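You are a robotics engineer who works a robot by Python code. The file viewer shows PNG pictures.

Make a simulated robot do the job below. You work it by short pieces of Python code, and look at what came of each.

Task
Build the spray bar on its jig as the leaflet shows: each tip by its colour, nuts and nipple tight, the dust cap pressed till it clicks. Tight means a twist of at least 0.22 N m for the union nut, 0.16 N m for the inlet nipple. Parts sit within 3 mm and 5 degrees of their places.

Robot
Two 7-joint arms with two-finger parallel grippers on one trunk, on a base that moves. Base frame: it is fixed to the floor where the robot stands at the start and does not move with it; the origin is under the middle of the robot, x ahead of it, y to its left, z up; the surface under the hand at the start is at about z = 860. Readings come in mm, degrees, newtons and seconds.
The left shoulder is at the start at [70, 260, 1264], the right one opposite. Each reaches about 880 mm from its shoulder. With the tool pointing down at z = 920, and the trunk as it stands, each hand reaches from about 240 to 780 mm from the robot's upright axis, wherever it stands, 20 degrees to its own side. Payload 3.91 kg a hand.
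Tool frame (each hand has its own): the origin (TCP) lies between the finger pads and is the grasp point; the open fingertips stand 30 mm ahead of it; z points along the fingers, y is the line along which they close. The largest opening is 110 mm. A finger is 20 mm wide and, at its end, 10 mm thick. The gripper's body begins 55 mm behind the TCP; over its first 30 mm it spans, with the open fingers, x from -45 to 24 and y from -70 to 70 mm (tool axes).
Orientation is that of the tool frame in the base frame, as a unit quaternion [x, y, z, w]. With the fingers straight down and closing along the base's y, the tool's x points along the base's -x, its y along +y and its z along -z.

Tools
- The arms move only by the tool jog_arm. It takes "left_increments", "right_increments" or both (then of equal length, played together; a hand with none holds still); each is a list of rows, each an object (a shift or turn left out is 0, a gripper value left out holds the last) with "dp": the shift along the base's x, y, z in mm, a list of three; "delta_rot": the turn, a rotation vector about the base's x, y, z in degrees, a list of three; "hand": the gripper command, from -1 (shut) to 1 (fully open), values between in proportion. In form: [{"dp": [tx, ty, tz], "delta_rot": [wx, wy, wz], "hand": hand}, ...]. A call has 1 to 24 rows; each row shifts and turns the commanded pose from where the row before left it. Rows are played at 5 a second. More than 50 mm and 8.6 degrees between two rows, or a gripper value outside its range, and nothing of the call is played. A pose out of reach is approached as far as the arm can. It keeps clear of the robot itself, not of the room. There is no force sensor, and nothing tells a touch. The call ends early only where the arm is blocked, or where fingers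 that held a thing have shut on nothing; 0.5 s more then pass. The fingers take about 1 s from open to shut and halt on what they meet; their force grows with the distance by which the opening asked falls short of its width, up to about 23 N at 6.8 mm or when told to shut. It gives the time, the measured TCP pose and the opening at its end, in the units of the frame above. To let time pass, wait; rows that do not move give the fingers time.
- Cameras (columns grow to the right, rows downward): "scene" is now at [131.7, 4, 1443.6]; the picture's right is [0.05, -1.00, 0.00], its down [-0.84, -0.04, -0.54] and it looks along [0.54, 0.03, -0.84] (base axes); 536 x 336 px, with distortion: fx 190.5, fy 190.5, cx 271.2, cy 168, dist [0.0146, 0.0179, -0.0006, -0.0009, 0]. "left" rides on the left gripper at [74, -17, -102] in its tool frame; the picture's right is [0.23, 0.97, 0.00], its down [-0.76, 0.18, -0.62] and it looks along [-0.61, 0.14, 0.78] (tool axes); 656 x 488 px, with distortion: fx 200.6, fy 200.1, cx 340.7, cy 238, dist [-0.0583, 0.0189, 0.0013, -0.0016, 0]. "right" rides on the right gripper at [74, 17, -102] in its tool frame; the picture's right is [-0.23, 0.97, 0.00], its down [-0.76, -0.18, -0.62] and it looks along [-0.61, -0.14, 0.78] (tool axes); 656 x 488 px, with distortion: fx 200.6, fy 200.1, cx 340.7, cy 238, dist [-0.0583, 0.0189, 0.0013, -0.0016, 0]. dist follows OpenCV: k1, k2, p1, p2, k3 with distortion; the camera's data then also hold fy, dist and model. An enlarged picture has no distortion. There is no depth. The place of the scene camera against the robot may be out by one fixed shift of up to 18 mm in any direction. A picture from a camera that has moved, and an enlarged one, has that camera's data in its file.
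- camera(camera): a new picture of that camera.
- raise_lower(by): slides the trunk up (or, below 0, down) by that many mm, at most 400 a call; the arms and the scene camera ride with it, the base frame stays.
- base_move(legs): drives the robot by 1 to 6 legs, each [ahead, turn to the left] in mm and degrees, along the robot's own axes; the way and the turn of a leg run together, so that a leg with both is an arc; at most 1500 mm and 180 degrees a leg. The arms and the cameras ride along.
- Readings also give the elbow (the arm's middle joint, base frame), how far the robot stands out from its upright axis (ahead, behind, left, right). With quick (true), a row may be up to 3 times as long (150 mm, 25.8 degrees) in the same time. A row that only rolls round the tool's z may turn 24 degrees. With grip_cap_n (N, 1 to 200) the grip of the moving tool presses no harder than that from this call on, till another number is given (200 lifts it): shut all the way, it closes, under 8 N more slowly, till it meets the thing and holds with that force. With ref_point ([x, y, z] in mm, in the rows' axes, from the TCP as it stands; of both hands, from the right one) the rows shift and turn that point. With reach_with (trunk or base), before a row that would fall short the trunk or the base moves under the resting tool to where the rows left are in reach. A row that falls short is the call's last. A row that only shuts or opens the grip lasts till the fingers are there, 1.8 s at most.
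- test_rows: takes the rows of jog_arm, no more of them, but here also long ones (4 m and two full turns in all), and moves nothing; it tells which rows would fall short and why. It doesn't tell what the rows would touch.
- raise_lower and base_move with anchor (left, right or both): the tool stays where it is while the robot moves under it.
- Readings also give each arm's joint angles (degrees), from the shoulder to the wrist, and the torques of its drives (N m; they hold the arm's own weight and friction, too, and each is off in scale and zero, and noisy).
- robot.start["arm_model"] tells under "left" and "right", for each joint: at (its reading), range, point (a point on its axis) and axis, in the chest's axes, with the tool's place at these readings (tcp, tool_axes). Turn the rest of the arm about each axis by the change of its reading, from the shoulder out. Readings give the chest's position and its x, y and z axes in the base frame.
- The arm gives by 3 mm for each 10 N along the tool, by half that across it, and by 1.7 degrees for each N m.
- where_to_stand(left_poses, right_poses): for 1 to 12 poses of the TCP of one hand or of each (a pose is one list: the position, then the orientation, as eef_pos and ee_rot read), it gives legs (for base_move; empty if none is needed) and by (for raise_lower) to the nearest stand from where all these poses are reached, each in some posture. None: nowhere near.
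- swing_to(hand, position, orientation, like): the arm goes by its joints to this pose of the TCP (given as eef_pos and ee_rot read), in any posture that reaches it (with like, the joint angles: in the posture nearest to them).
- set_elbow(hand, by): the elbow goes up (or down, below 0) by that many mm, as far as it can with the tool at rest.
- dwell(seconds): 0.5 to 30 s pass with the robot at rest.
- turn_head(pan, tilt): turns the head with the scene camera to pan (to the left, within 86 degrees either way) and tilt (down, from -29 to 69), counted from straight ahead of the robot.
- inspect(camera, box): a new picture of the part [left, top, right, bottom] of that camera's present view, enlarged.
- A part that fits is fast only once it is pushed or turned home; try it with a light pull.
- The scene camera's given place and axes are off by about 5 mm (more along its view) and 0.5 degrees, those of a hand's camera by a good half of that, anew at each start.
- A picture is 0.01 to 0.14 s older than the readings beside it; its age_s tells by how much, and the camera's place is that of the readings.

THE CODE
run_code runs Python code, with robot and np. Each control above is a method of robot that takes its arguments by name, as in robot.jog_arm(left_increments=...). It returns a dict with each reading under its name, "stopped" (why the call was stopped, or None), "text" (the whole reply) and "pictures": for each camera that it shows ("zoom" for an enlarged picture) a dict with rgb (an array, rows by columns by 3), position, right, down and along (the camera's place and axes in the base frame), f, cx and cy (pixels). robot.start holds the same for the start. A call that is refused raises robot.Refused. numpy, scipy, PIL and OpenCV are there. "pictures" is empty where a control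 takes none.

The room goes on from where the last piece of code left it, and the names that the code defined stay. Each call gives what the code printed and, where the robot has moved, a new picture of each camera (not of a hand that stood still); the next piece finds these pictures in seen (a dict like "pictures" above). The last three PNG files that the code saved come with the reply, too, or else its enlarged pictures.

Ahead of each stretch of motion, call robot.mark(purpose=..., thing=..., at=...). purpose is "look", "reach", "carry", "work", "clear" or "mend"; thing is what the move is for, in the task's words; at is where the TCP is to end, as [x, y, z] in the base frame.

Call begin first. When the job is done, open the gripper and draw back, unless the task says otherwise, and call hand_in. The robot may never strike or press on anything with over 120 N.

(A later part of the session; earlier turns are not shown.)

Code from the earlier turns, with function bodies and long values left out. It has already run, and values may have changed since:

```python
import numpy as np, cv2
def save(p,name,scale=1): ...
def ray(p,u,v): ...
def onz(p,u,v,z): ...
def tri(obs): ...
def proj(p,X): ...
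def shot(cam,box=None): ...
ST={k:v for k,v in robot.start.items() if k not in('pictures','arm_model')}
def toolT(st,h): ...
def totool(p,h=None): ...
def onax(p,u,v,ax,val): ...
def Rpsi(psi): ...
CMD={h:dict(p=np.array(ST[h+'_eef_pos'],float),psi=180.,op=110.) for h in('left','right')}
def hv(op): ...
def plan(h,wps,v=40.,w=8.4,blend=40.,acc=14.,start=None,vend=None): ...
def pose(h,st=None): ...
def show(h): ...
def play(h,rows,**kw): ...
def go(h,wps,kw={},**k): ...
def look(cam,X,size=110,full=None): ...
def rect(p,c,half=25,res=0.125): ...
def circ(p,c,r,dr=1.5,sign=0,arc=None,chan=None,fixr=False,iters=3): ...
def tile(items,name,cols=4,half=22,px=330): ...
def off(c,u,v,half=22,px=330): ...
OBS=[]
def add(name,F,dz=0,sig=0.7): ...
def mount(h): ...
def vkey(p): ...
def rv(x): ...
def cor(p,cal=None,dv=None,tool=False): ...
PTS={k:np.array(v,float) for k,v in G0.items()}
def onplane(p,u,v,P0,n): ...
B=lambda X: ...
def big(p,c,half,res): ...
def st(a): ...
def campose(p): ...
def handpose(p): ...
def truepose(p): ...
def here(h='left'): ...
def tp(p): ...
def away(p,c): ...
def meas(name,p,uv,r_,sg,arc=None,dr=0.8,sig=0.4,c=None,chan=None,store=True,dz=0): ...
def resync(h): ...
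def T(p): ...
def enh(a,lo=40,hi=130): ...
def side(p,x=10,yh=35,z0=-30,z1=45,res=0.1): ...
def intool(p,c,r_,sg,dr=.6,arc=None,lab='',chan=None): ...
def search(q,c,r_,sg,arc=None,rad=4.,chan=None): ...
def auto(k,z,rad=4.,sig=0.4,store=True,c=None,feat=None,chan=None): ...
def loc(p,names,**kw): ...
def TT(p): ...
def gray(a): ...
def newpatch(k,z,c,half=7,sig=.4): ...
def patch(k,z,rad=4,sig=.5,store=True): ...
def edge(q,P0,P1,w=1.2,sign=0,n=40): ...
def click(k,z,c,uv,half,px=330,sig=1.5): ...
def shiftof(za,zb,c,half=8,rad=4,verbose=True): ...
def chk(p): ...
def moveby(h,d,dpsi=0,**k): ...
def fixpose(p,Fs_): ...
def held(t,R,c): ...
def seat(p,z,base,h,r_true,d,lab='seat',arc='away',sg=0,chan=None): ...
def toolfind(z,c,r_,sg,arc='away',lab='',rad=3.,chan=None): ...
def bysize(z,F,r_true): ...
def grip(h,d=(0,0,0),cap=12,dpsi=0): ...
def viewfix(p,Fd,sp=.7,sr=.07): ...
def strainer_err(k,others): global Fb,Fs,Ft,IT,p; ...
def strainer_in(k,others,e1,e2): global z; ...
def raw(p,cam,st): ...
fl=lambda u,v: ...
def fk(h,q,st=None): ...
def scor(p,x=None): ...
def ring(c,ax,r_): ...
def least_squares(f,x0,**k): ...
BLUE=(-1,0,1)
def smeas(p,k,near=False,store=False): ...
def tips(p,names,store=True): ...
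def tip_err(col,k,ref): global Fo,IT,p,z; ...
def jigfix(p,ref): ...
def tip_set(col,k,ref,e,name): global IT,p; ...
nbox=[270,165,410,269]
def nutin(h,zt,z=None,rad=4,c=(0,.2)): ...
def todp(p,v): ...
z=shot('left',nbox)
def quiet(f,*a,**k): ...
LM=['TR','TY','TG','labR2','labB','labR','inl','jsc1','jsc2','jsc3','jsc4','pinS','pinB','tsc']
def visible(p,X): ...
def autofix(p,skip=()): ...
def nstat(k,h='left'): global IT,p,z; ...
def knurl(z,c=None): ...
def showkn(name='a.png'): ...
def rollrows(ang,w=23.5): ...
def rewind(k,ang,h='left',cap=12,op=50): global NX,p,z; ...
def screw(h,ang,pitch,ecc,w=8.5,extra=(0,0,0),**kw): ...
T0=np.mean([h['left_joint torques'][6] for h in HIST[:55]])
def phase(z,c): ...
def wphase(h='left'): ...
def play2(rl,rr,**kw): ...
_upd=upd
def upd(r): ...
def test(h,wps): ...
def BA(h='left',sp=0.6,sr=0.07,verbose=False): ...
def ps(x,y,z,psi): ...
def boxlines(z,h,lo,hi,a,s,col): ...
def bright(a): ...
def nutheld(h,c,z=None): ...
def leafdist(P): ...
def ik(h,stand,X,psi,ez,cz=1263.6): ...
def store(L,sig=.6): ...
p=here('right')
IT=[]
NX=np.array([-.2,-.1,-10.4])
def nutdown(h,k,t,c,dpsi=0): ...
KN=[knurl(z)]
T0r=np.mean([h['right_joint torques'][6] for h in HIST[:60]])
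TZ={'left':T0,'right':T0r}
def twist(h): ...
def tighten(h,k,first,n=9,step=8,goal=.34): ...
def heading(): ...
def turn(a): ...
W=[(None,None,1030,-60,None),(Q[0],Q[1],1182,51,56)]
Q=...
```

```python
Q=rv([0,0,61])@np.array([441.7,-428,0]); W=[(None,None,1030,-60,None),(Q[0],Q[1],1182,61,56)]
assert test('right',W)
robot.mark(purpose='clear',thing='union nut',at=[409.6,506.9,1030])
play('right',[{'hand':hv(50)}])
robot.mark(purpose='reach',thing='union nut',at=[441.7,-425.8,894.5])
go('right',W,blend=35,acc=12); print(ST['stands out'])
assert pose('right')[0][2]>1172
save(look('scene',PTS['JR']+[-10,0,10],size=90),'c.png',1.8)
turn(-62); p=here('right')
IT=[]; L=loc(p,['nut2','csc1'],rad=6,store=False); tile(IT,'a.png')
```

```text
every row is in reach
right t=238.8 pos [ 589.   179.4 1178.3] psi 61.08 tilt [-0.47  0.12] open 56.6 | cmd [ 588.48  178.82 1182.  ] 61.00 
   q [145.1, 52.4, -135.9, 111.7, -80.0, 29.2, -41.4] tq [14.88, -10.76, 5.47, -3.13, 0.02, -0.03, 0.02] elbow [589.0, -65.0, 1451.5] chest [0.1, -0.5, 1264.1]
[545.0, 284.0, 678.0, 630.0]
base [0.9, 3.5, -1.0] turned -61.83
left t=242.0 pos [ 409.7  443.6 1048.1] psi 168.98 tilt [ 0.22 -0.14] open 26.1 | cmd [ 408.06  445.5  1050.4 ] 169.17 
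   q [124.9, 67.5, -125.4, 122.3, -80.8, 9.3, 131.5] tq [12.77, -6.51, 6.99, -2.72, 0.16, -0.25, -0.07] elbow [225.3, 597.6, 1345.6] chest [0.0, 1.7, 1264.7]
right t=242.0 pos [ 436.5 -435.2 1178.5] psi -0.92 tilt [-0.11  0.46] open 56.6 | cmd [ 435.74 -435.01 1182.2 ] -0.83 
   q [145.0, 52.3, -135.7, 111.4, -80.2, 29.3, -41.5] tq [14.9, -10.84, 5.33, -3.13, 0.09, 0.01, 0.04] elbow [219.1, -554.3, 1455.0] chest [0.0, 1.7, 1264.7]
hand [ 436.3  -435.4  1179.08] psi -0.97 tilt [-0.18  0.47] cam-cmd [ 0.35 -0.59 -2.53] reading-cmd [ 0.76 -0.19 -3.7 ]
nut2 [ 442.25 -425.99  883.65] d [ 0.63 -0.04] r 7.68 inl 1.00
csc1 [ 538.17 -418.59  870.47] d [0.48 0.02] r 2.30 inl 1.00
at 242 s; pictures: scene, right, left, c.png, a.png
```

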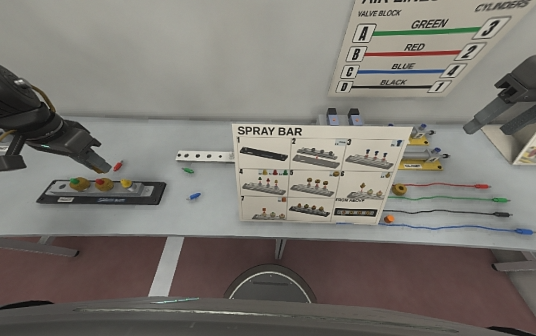

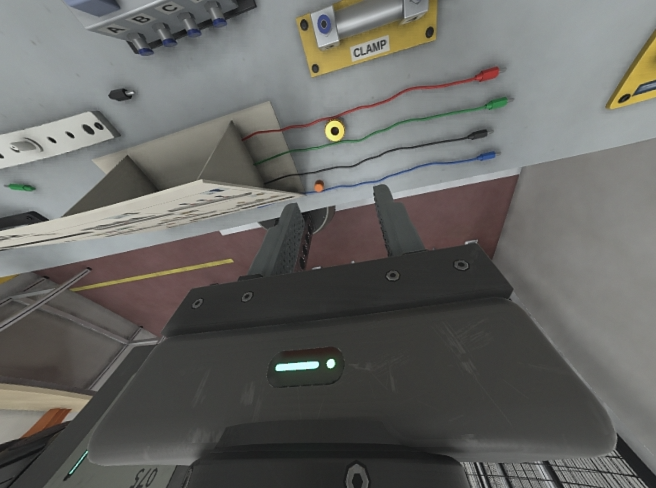

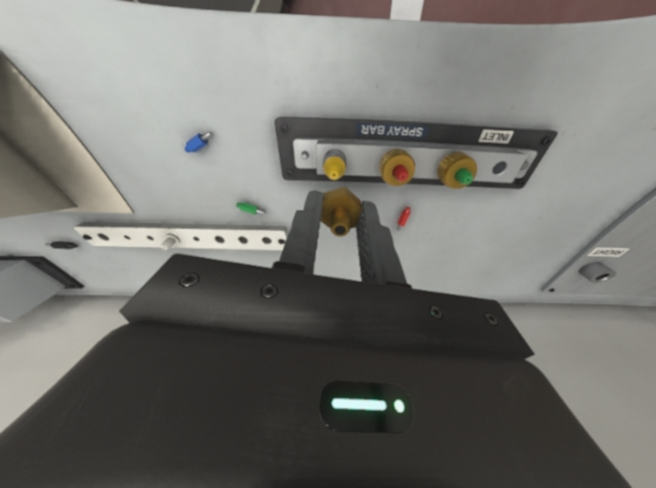

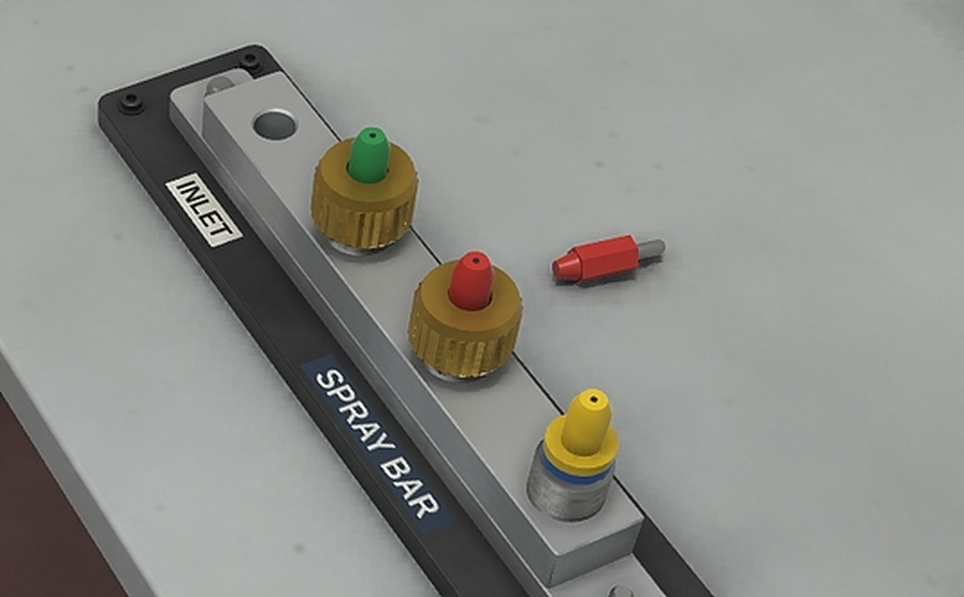

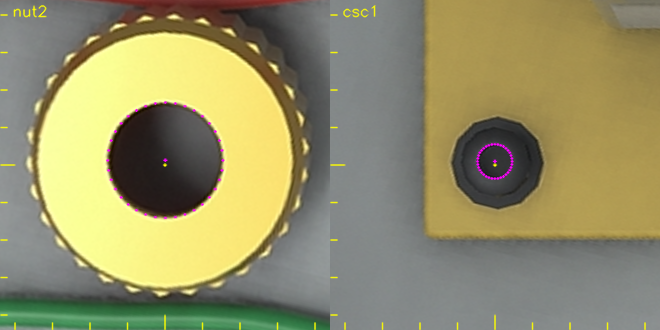

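```python
W=[(441,-425.9,1050,0,None),(441,-425.9,914,0,None)]; assert test('right',W+[(None,None,896,None)])
go('right',W,acc=10); p=here('right'); IT=[]
L=loc(p,['nut2']); zc=look('right',PTS['cap'],full=p); auto('cap',zc,rad=2.5,feat=(7.9,-1,None),chan=(1,0,0),sig=.6)
Xr=nutin('right',883.66-handpose(p)[0][2]); Xr[2]=(Xr[2]+883.66-handpose(p)[0][2])/2
assert np.linalg.norm(Xr[:2])<5
moveby('right',todp(p,Xr-[0,-.1,-10.5])*[.8,.8,1],v=9,acc=4); p=here('right'); Xr=nutin('right',-10.5); zc2=look('right',PTS['cap'],full=p)
d=todp(p,Xr-[0,-.1,Xr[2]]); assert np.linalg.norm(d)<4
grip('right',d*.7,cap=200); Xr=nutin('right',-10.5); assert 35<ST['right_opening']<39
tile(IT,'a.png',4,px=250); save(zc,'b.png',1.5)
```

```text
every row is in reach
right t=244.7 pos [ 442.7 -426.2  911.4] psi 0.23 tilt [-0.12  0.34] open 56.6 | cmd [ 441.  -425.9  914. ] -0.00 
   q [100.1, 56.7, -125.1, 108.3, -62.7, -2.4, -41.9] tq [18.25, -2.44, 5.86, -0.04, 0.04, -0.06, -0.02] elbow [289.0, -569.6, 1283.9] chest [0.6, -1.2, 1261.2]
hand [ 442.52 -426.68  911.11] psi 0.18 tilt [-0.12  0.43] cam-cmd [ 1.34 -1.26 -3.18] reading-cmd [ 1.7 -0.3 -2.6]
nut2 [ 441.58 -425.98  883.65] d [-0.04 -0.03] r 7.71 inl 1.00
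cap [ 337.84 -363.9   882.66] d [-2.45 -1.53] r 7.91 inl 0.38
hole [ -0.82   0.51 -27.45] r 7.69 inl 1.00
face [ -0.82   0.5  -27.45] r 16.89 inl 0.78
nut in tool [ -1.19   0.61 -28.1 ]
right t=246.0 pos [ 441.3 -425.2  891.6] psi 0.11 tilt [-0.11  0.34] open 56.6 | cmd [ 440.02 -425.23  896.73] -0.00 
   q [97.5, 56.3, -125.2, 107.4, -60.7, -4.1, -42.4] tq [17.56, -2.49, 5.35, -0.15, 0.17, 0.07, -0.08] elbow [288.5, -565.4, 1276.6] chest [0.7, -0.9, 1261.2]
hand [ 441.04 -425.85  891.92] psi 0.03 tilt [-0.1   0.41] cam-cmd [ 0.76 -1.26 -4.48] reading-cmd [ 1.28  0.03 -5.13]
hole [  1.29  -0.68 -10.5 ] r 7.75 inl 1.00
face [  1.3   -0.69 -10.5 ] r 17.02 inl 0.81
nut in tool [  1.51  -0.75 -10.14]
gripped 36.3 [17.9, -1.58, 5.56, 0.0, 0.2, -0.07, -0.01]
hole [ -0.37   0.12 -10.5 ] r 7.77 inl 1.00
face [ -0.37   0.11 -10.5 ] r 17.06 inl 0.86
nut in tool [ 0.01  0.01 -9.91]
at 247 s; pictures: scene, right, a.png, b.png
```

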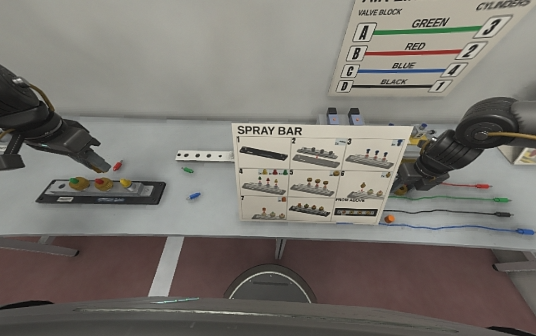

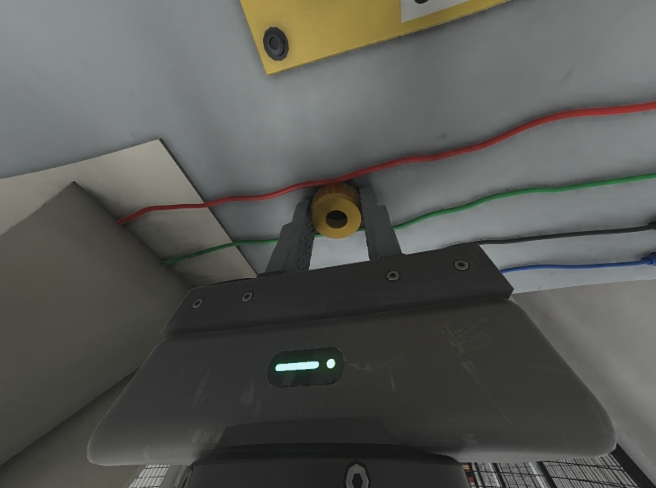

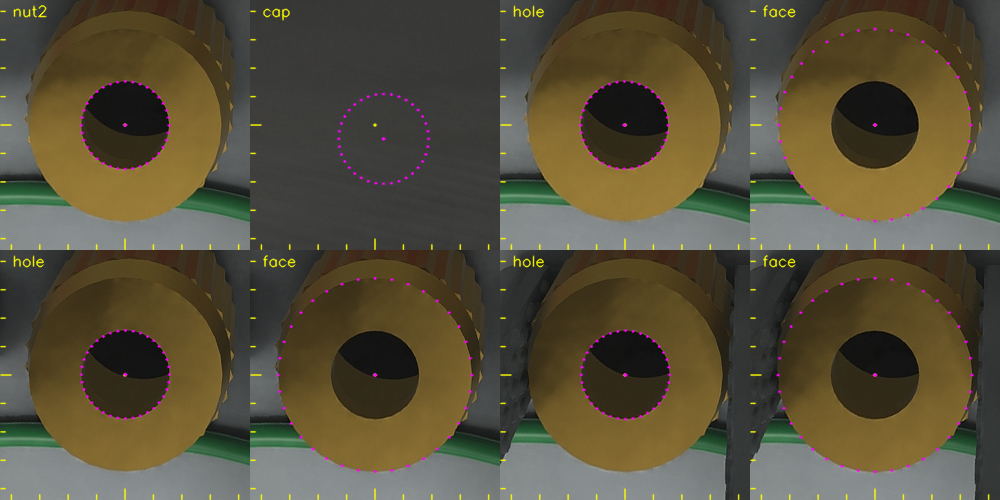

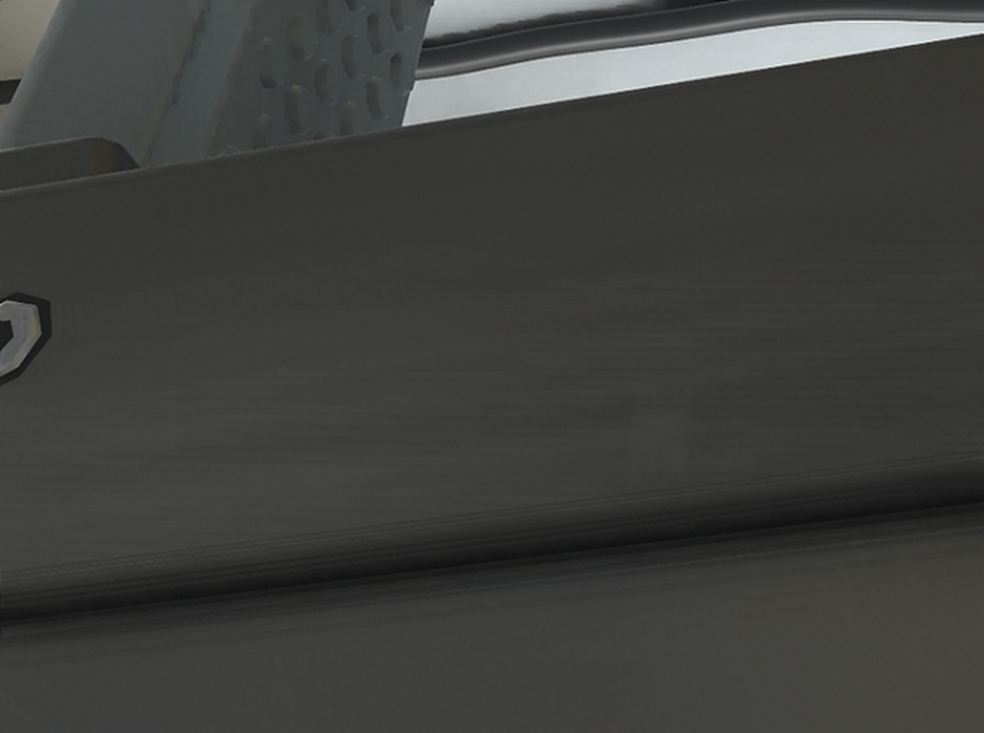

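```python
OBS[:]=[o for o in OBS if o['p'] is not zc]
robot.mark(purpose='carry',thing='union nut',at=[409.5,436.9,951.5])
W=[(None,None,930,None,None),(443,-426,1100,25,None),(452,-412,1190,50,None)]; assert test('right',W)
go('right',W,acc=7,blend=20); F=nutheld('right',Xr); assert np.linalg.norm(F['c']-Xr)<.7 and pose('right')[0][2]>1178
turn(59); F=nutheld('right',Xr)
th=heading(); W=[(408,437,1075,th+130,None),(408,437,992,th+138,None)]
assert test('right',W+[(None,None,945,None),(None,None,945,th+138-320)])
go('right',W,blend=35,acc=10)
p=here('right'); IT=[]; t,R,L=autofix(p,skip=('TG','TR','TY')); print(list(L)); t,R=tp(p)
F=nutheld('right',Xr); NX=F['c']; e=PTS['JY']-held(t,R,NX-[0,0,22]); print('err',e)
```

```text
every row is in reach
right t=250.5 pos [ 452.4 -413.  1186.3] psi 49.80 tilt [-0.66  0.33] open 36.3 | cmd [ 452. -412. 1190.] 50.00 
   q [142.7, 48.3, -133.5, 109.3, -79.3, 31.0, -90.0] tq [16.29, -9.99, 5.64, -3.55, 0.2, -0.06, 0.0] elbow [241.4, -534.3, 1465.6] chest [-0.3, 0.5, 1263.9]
nut [ 0.01 -0.01 -9.91] r 16.96 inl 0.99
base [-2.6, -0.1, 57.8] turned 59.08
left t=253.7 pos [-170.2  577.8 1047.4] psi -131.95 tilt [ 0.15 -0.06] open 26.1 | cmd [-172.82  577.92 1049.3 ] 228.25 
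   q [124.8, 67.5, -125.3, 122.3, -80.9, 9.3, 131.5] tq [12.2, -6.66, 6.92, -2.61, 0.08, -0.34, -0.08] elbow [-394.8, 503.7, 1347.4] chest [0.7, 0.6, 1264.9]
right t=253.7 pos [ 587.5  176.9 1184.9] psi 109.38 tilt [-0.49 -0.49] open 36.3 | cmd [ 586.44  177.07 1188.6 ] 109.08 
   q [142.6, 48.2, -133.4, 109.5, -79.4, 30.8, -90.2] tq [17.13, -10.01, 5.78, -3.71, 0.04, 0.15, -0.03] elbow [579.1, -65.9, 1466.9] chest [0.7, 0.6, 1264.9]
nut [ 0.04 -0.03 -9.91] r 16.97 inl 0.99
every row is in reach
right t=257.1 pos [408.5 436.2 988.3] psi -163.56 tilt [ 0.63 -0.37] open 36.3 | cmd [408. 437. 992.] 196.09 
   q [109.2, 4.6, -132.7, 82.6, -51.8, 23.8, -149.7] tq [25.65, 0.95, 4.19, -3.17, 0.14, -0.03, -0.02] elbow [458.8, 226.6, 1368.9] chest [0.1, 0.9, 1264.7]
hand [408.63 436.23 988.  ] psi -163.56 tilt [ 0.56 -0.38] cam-cmd [ 0.76 -0.73 -4.29] reading-cmd [ 0.5 -0.8 -3.7]
['labR2', 'labB', 'labR', 'inl', 'jsc1', 'jsc2', 'jsc3', 'jsc4', 'pinS']
true [408.58 435.98 989.3 ] psi -163.52 tilt [ 0.52 -0.37] true-cmd [ 0.58 -1.02 -2.7 ]
nut [ 0.08 -0.04 -9.91] r 16.99 inl 0.99
err [  0.56   1.33 -33.91]
at 257 s; pictures: scene, right, left, 1065_zoom.png, 1066_zoom.png, 1067_zoom.png
```

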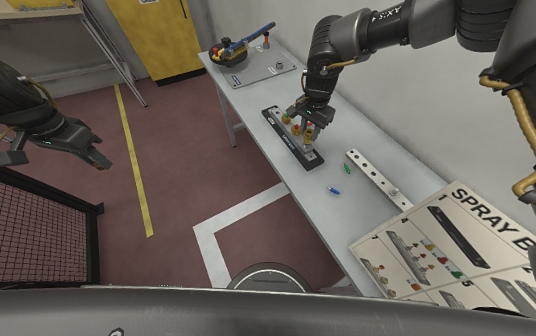

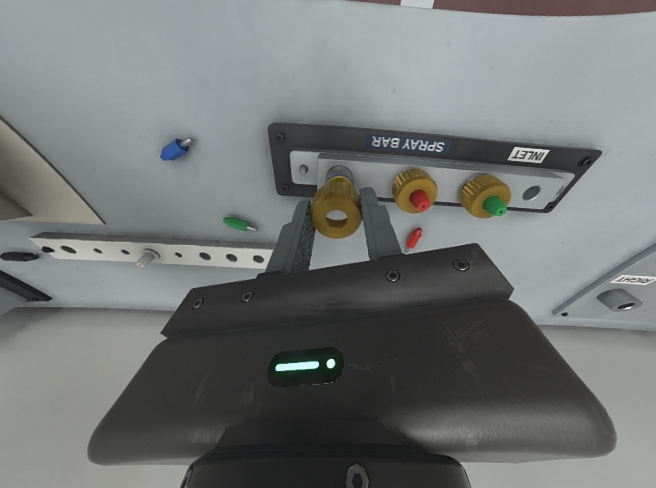

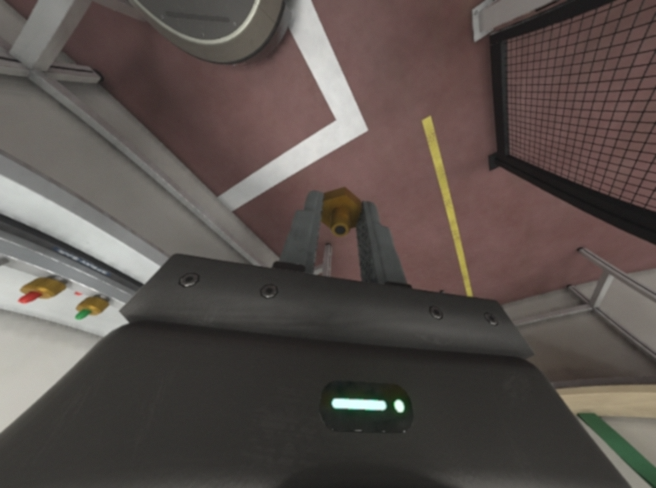

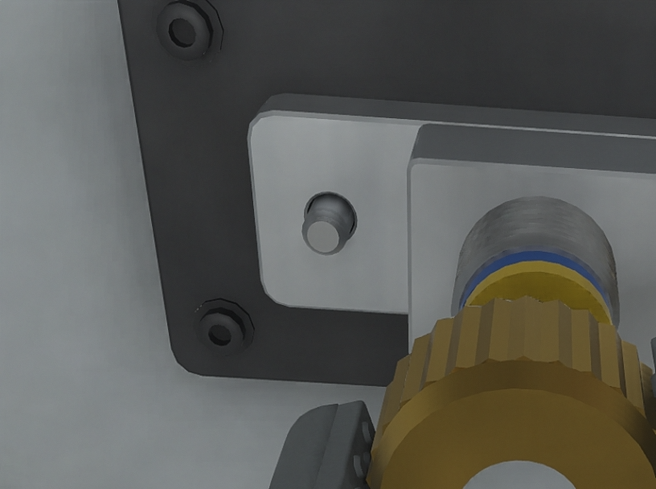

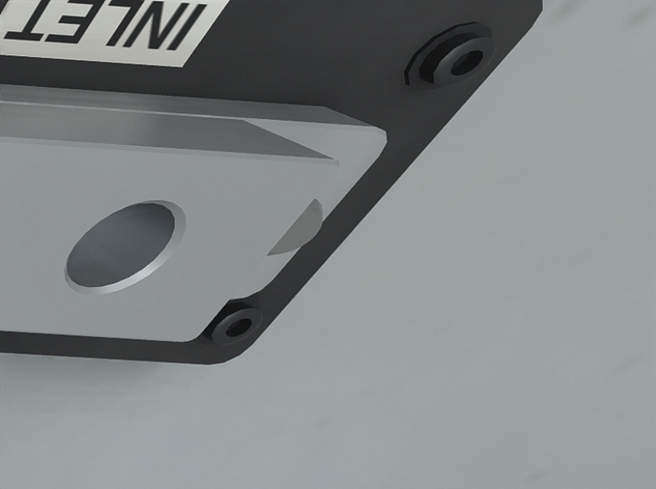

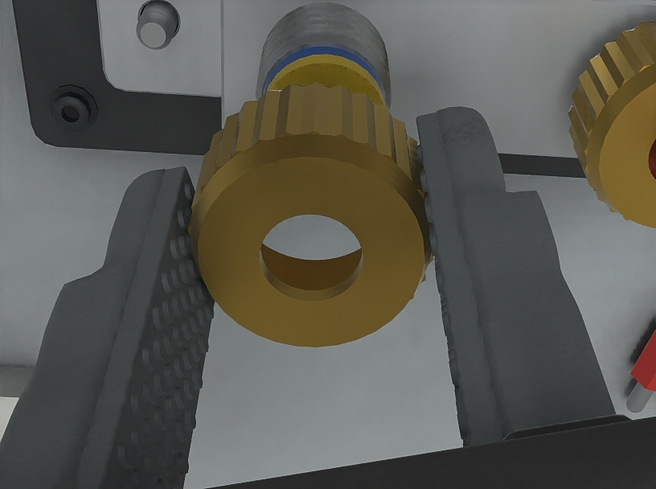

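```python
IT=[]
for k in('JR','JG'): auto(k+'n',look('right',PTS[k]+[0,0,11.7],full=p),c=PTS[k]+[0,0,11.7],feat=(17,0,None),store=False,rad=2)
for k in('TR','TG'): PTS[k]=auto(k,look('right',PTS[k],full=p),store=False,rad=2.5,chan={'TR':(1,0,0),'TG':(0,1,0)}[k])['c']
zz=look('right',(391.6,450,905.6),full=p); print('bar edge',np.median(edge(cor(zz),(392,452,905.6),(392,470,905.6),w=1.5,sign=-1)[:,0]))
_play=play; LEVEL={}
def play(h,rows,**kw):
    if h in LEVEL:
        w=LEVEL.pop(h); rows=[dict(r) for r in rows]; d=list(rows[0].get('delta_rot',[0,0,0])); d[0]+=float(w[0]);d[1]+=float(w[1]); rows[0]['delta_rot']=d
    return _play(h,rows,**kw)
def level(h,R): tx,ty=np.degrees(R[:2,2]); LEVEL[h]=(-ty,tx)
LM=[k for k in LM if k[0]!='T']
level('right',R)
t,c=nutdown('right','JY',t,held(t,R,NX)-[.3,0,0],dpsi=6)
save(z,'b.png',1.5); save(look('scene',PTS['JY']+[-10,0,10],size=90),'c.png',1.8)
```

```text
JRn [409.48 506.97 935.18] d [ 0.02 -0.13] r 16.98 inl 0.93
JGn [409.71 577.06 935.18] d [ 0.13 -0.04] r 16.98 inl 0.85
TR [409.11 507.23 951.5 ] d [0.22 0.56] r 1.26 inl 1.00
TG [409.36 576.27 951.5 ] d [0.54 0.45] r 1.28 inl 1.00
bar edge 390.92
right t=258.7 pos [409.1 437.4 959.6] psi -157.99 tilt [ 0.04 -0.22] open 36.3 | cmd [408.73 438.07 964.11] 202.09 
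   q [106.4, 4.0, -134.5, 81.1, -49.1, 22.5, -155.2] tq [26.54, 0.28, 4.16, -3.49, 0.02, 0.11, -0.06] elbow [460.3, 232.6, 1350.8] chest [0.2, 0.8, 1264.7]
psi 202.1 nut top [ -0.13   0.09 951.55] true-cmd [ 0.55 -0.84 -2.65] in tool [ 0.07 -0.03] r 16.98 tip [-0.37  0.27] ['labR2', 'labB', 'labR', 'inl', 'jsc1', 'jsc2', 'jsc4', 'pinS'] 
    tq [26.54, 0.28, 4.16, -3.49, 0.02, 0.11, -0.06] op 36.3 q7 -155.2 psi err -0.08
psi 202.1 nut top [ -0.86  -0.06 947.09] true-cmd [-0.08 -0.91 -3.06] in tool [ 0.08 -0.03] r 16.99 tip [-0.56  0.41] ['labR2', 'labB', 'labR', 'inl', 'jsc1', 'jsc2', 'jsc4', 'pinS'] 
    tq [26.39, 0.39, 3.96, -3.22, 0.18, -0.06, -0.06] op 36.3 q7 -155.1 psi err -0.08
psi 202.1 nut top [ -0.24  -0.22 941.47] true-cmd [ 0.16 -1.11 -1.78] in tool [ 0.08 -0.04] r 16.98 tip [-0.2   0.12] ['labR2', 'labB', 'labR', 'inl', 'jsc1', 'jsc2', 'jsc4', 'pinS'] 
    tq [25.5, 0.12, 3.67, -3.52, 0.21, -0.04, -0.01] op 36.3 q7 -155.4 psi err -0.08
at 261 s; pictures: scene, right, b.png, c.png
```

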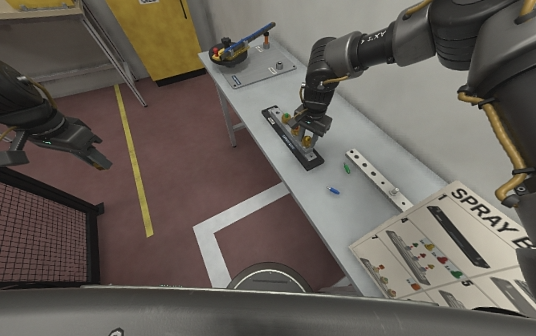

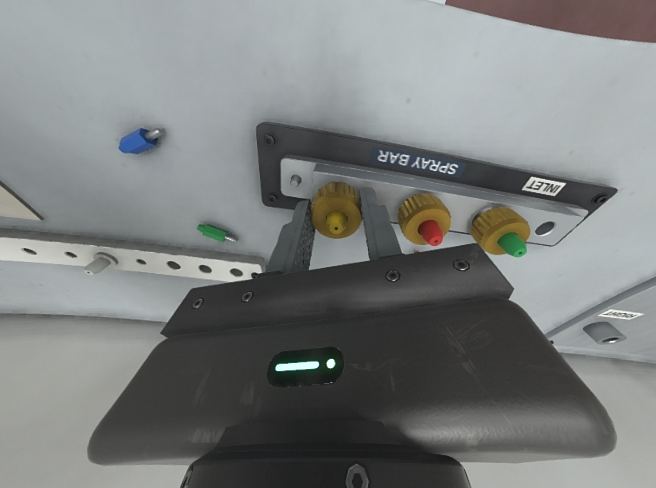

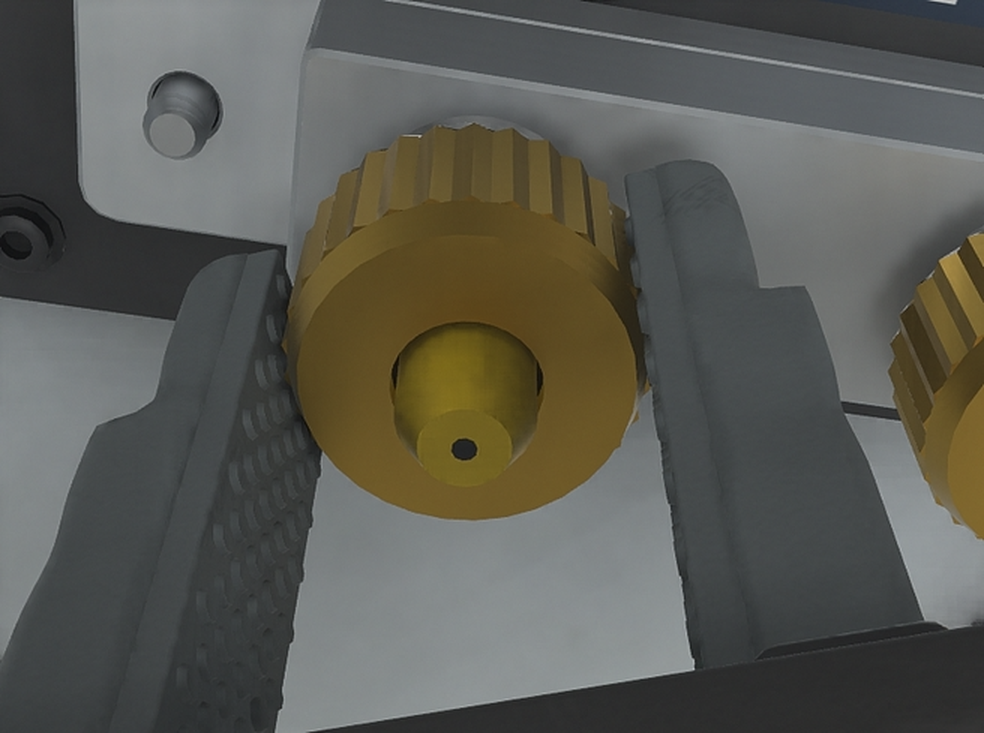

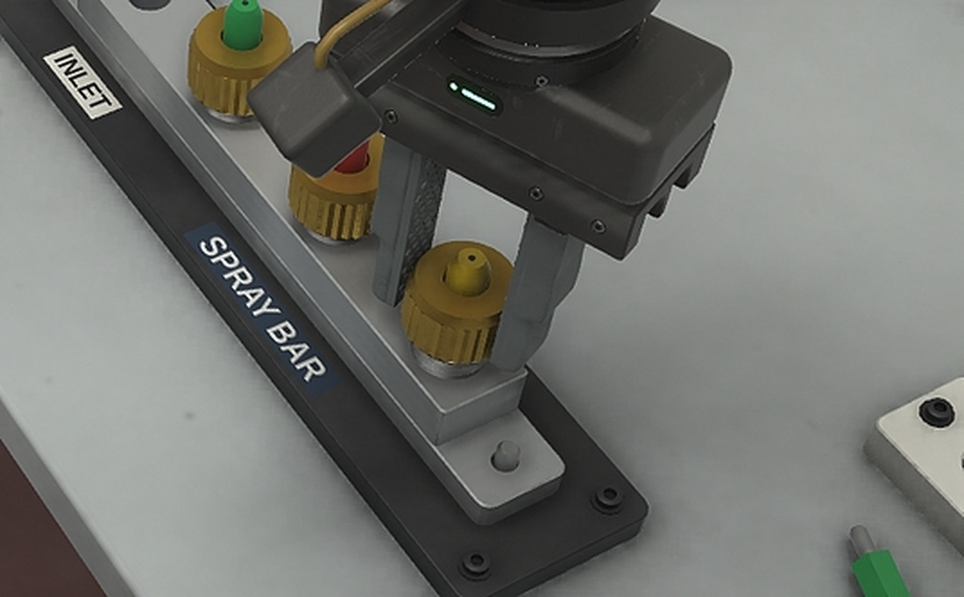

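```python
print(CMD, heading(), NX)
```

```text
{'left': {'p': array([-172.82,  577.92, 1049.3 ]), 'psi': np.float64(228.24667013704374), 'op': 0}, 'right': {'p': array([409.01, 438.04, 953.17]), 'psi': np.float64(202.0899659373609), 'op': 0}} 58.0359145419343 [ 0.08 -0.04 -9.91]
at 261 s; pictures: none, as the robot has not moved
```

```python
robot.mark(purpose='work',thing='union nut on the yellow tip',at=[409.5,437.0,945.0])
z=shot('right',nbox); KN=[knurl(z)]
screw('right',322,2.15,NX,w=15,extra=(0,0,-.4)); nstat('JY','right'); print('twist',twist('right')); KN.append(knurl(z))
save(z,'b.png',1.5); save(look('scene',PTS['JY']+[-10,0,10],size=90),'c.png',1.8)
```

```text
psi -119.9 nut top [ -0.24  -0.39 939.6 ] true-cmd [ 0.2  -1.31 -1.34] in tool [ 0.09 -0.08] r 16.99 tip [-0.02  0.13] ['labR2', 'labB', 'labR', 'jsc1', 'jsc2', 'pinS', 'tsc'] 
    tq [25.87, 1.05, 4.9, -1.5, -0.21, -0.26, -0.05] op 36.3 q7 153.6 psi err 0.17
twist -0.002500000000000009
at 266 s; pictures: scene, right, b.png, c.png
```

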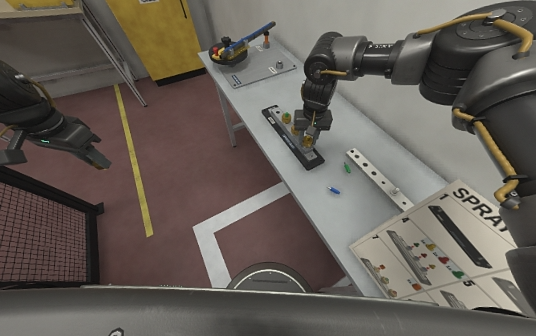

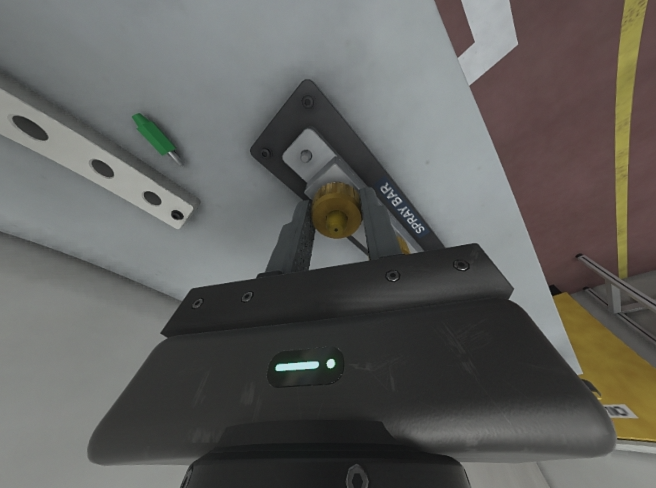

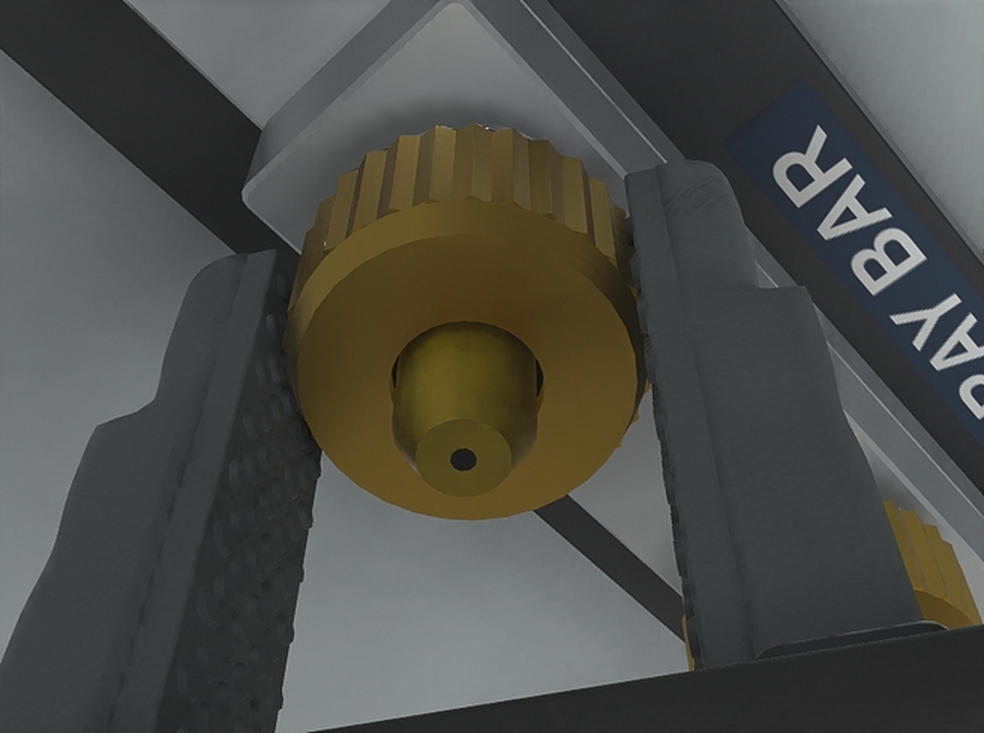

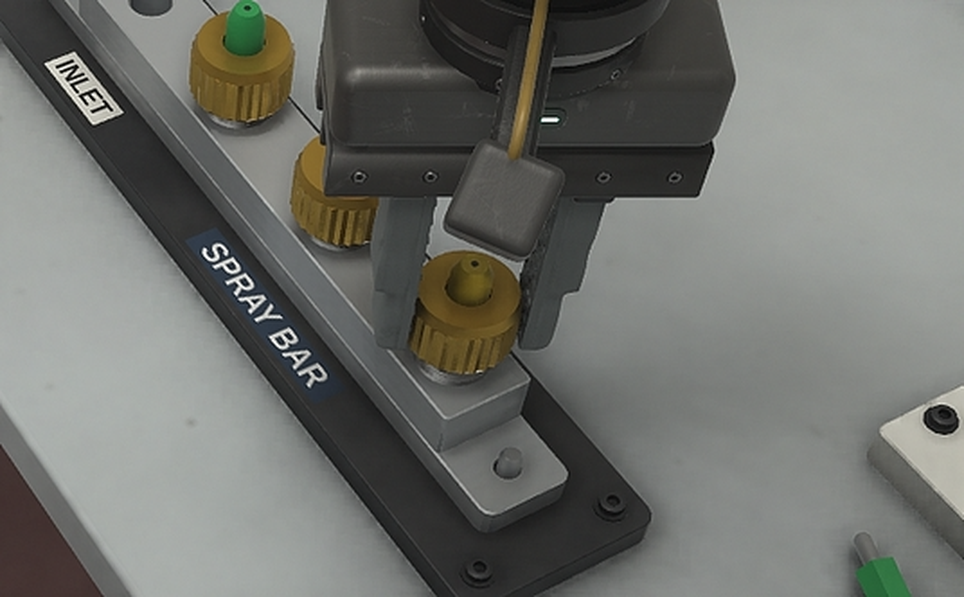

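```python
for i in range(2):
    rewind('JY',270,h='right',cap=200); screw('right',270,2.0,NX,w=15); t,c=nstat('JY','right'); print('twist',twist('right')); KN.append(knurl(z))
    if abs(c[2]-(939.6-1.5*(i+1)))>0.9 or twist('right')>.2: print('unexpected'); break
save(z,'b.png',1.5); save(look('scene',PTS['JY']+[-10,0,10],size=90),'c.png',1.8)
```

```text
open: nut in tool [ 0.02  0.07 -8.72] nut top [ -0.14  -0.22 939.36] axis err [0.04 0.09]
gripped 36.3 [25.72, -0.28, 4.38, -2.73, 0.23, -0.1, -0.05]
NX [ 0.06  0.02 -8.72] 17.057994807798448
psi -119.9 nut top [  0.14  -0.38 937.6 ] true-cmd [ 0.56 -1.4  -3.02] in tool [0.06 0.  ] r 17.06 tip [0.17 0.06] ['labR2', 'labB', 'labR', 'jsc1', 'jsc2', 'pinS', 'tsc'] 
    tq [27.91, -0.49, 6.14, -1.72, 0.23, -0.21, -0.09] op 36.3 q7 153.7 psi err 0.32
twist -0.0425
open: nut in tool [-0.4  -0.25 -7.94] nut top [ -0.18  -0.18 938.28] axis err [0.6  0.13]
gripped 36.2 [26.05, -0.53, 4.43, -2.89, 0.18, -0.04, -0.03]
NX [ 0.72 -0.23 -7.94] 16.84244143690233
psi -119.9 nut top [ -0.71  -0.74 937.63] true-cmd [ 0.24 -2.33 -2.28] in tool [ 0.74 -0.25] r 16.85 tip [-0.04  0.08] ['labR2', 'labB', 'labR', 'jsc1', 'jsc2', 'pinS', 'tsc'] 
    tq [24.63, -1.44, 5.51, -1.54, 1.14, -0.37, 0.02] op 36.2 q7 153.4 psi err -0.09
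twist 0.06749999999999999
unexpected
at 284 s; pictures: scene, right, b.png, c.png
```

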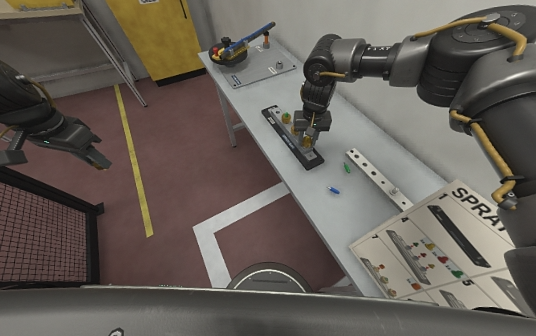

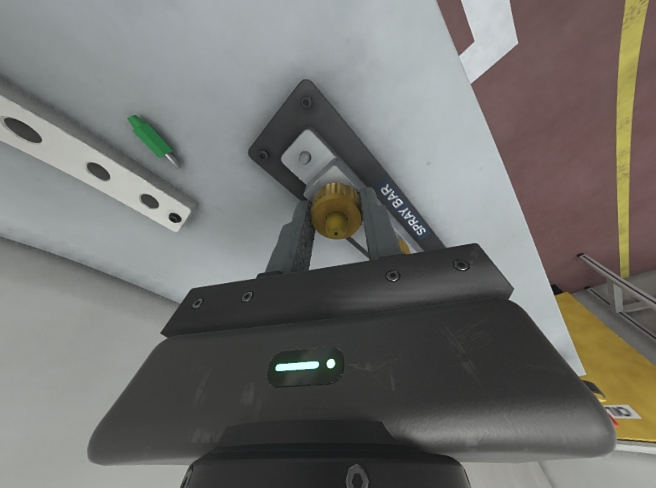

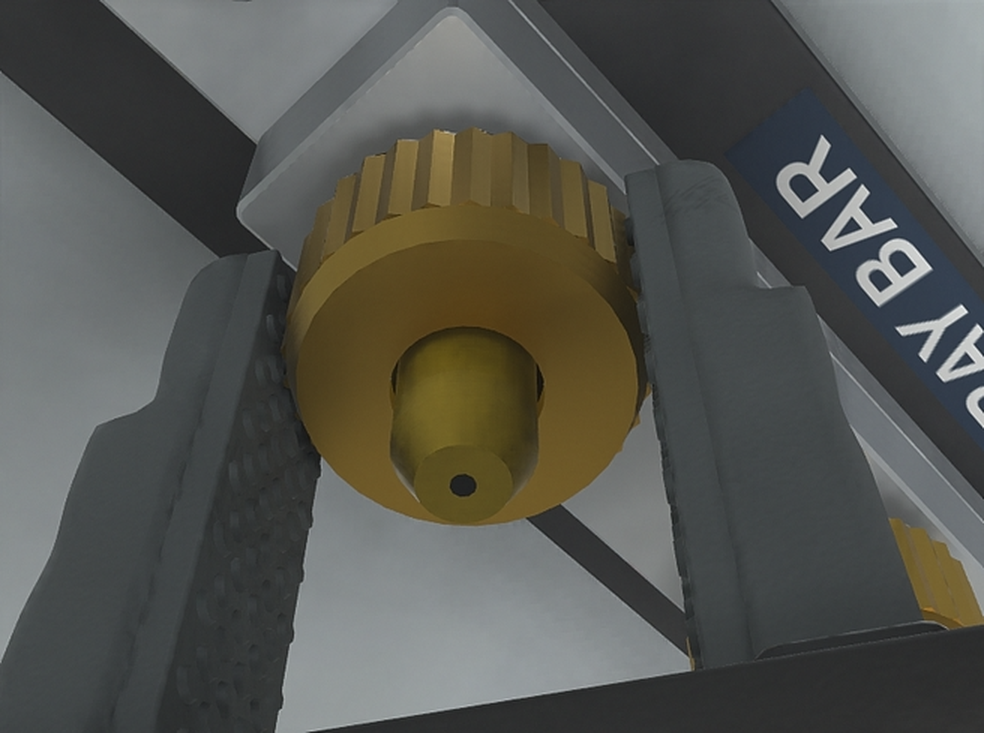

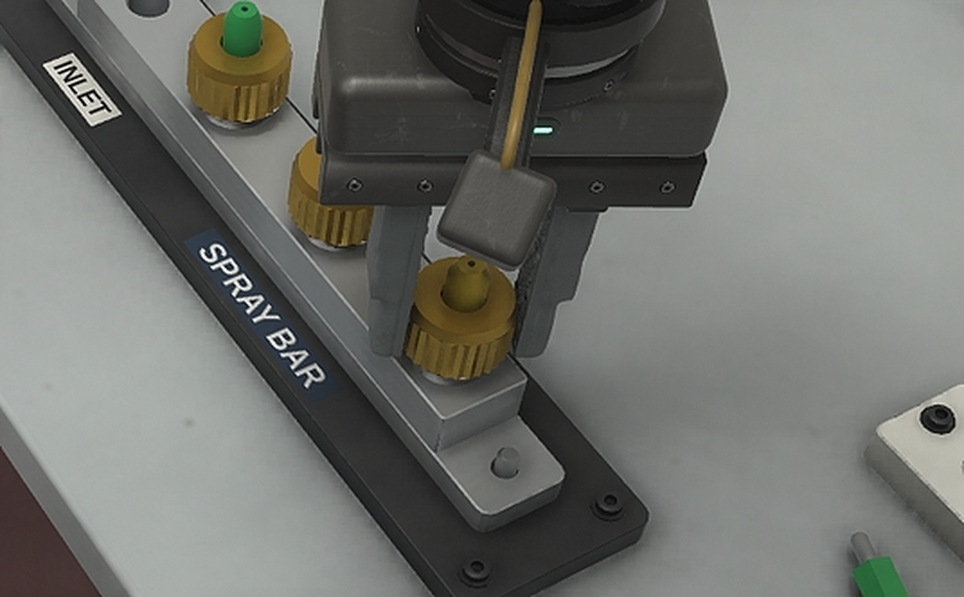

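```python
rewind('JY',300,h='right',cap=200)
F=quiet(toolfind,z,NX,17,1,arc='away',chan=BLUE,rad=2.5); NX=bysize(z,F,17.0); print('NX',NX)
tighten('right','JY',215)
```

```text
open: nut in tool [-0.29  1.39 -8.75] nut top [ -0.09  -0.28 936.29] axis err [ 0.39 -1.22]
gripped 36.4 [25.41, 0.65, 4.88, -2.86, 0.53, -0.04, -0.11]
NX [ 0.13  0.03 -8.75] 17.06828663269185
NX [ 0.43 -0.05 -8.29]
psi -34.9 nut top [ -0.15  -0.36 935.15] true-cmd [ 0.35 -1.55 -2.42] in tool [ 0.43 -0.07] r 17.00 tip [ 0.66 -0.11] ['jsc1', 'jsc2', 'pinS'] 
    tq [25.19, -1.61, 6.53, -1.52, 0.78, 0.15, 0.03] op 36.4 q7 69.8 psi err 0.11
   twist 0.08 phase 4.31
psi -42.9 nut top [ -0.13  -0.34 935.13] true-cmd [ 0.36 -1.53 -2.39] in tool [ 0.43 -0.06] r 16.99 tip [ 0.64 -0.1 ] ['jsc1', 'jsc2', 'pinS'] 
    tq [25.01, -1.46, 6.52, -1.38, 0.72, 0.26, 0.13] op 36.4 q7 76.9 psi err 0.35
   twist 0.18 phase 2.51
psi -50.9 nut top [ -0.18  -0.3  935.13] true-cmd [ 0.14 -1.33 -2.34] in tool [ 0.66 -0.03] r 17.00 tip [ 0.88 -0.03] ['jsc1', 'jsc2', 'pinS'] 
    tq [25.57, -0.36, 5.78, -1.56, 0.17, -0.04, 0.35] op 36.4 q7 83.6 psi err 0.86
   twist 0.40 phase 1.81
at 295 s; pictures: scene, right, a.png, b.png, c.png
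```

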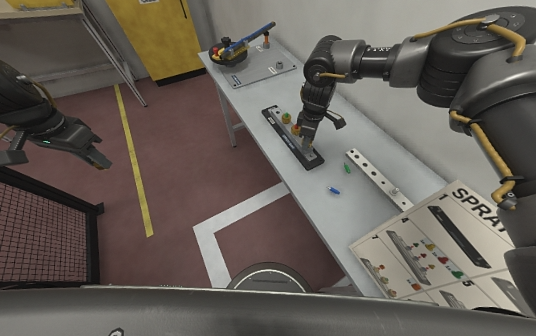

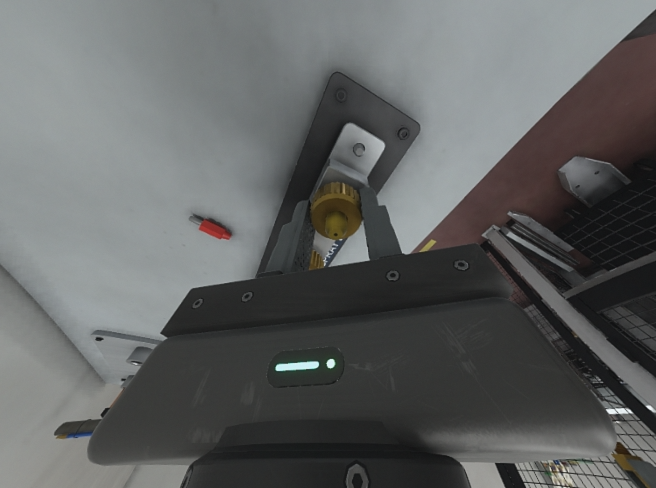

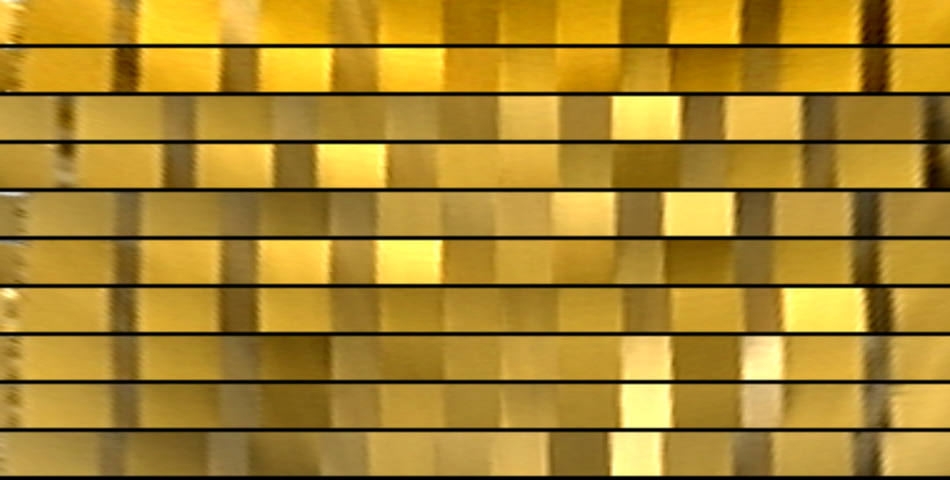

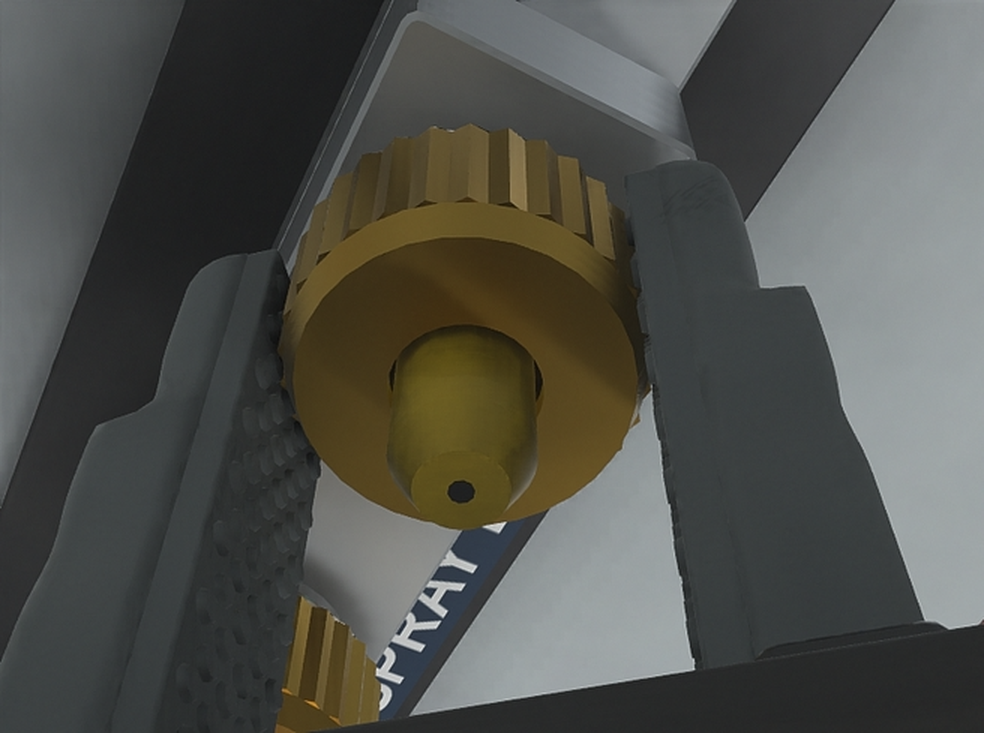

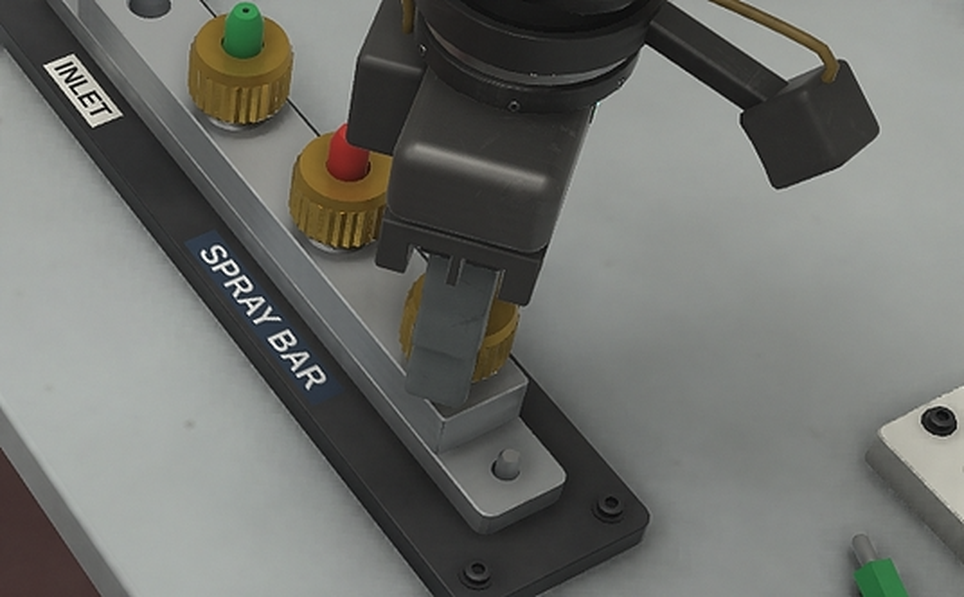

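```python
Q=rv([0,0,heading()])@np.array([441.7,-428,0]); print(Q)
W=[(None,None,1030,-50,None),(Q[0],Q[1],1182,-32,50)]
print(test('right',W))
for hd in (0,10,20):
  for psi in (-60,-90,-120):
    q,P,e=ik('right',(0,0,hd),np.array([340.3,-362.4,895.]),psi,1250); print(hd,psi,np.round(q),np.round(P[3]),round(e,2),leafdist(P))
```

```text
[596.88 148.37   0.  ]
every row is in reach
True
0 -60 [  90.   59. -119.  132.  -68.  -19.    0.] [ 286. -572. 1250.] 0.0 [323, 120, 102, 77]
0 -90 [  90.   59. -119.  132.  -68.  -19.    0.] [ 286. -572. 1250.] 0.0 [323, 120, 102, 77]
0 -120 [  90.   59. -119.  132.  -68.  -19.    0.] [ 286. -572. 1250.] 0.0 [323, 120, 102, 77]
10 -60 [  92.   75. -123.  139.  -68.  -23.    0.] [ 298. -576. 1250.] 0.0 [307, 116, 102, 77]
10 -90 [  92.   75. -123.  139.  -68.  -23.    0.] [ 298. -576. 1250.] 0.0 [307, 116, 102, 77]
10 -120 [  92.   75. -123.  139.  -68.  -23.    0.] [ 298. -576. 1250.] 0.0 [307, 116, 102, 77]
20 -60 [  84.   93. -118.  143.  -67.  -26.   -0.] [ 289. -575. 1249.] 0.0 [296, 115, 102, 77]
20 -90 [  84.   93. -118.  143.  -67.  -26.   -0.] [ 289. -575. 1249.] 0.0 [296, 115, 102, 77]
20 -120 [  84.   93. -118.  143.  -67.  -26.   -0.] [ 289. -575. 1249.] 0.0 [296, 115, 102, 77]
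at 295 s; pictures: scene
```

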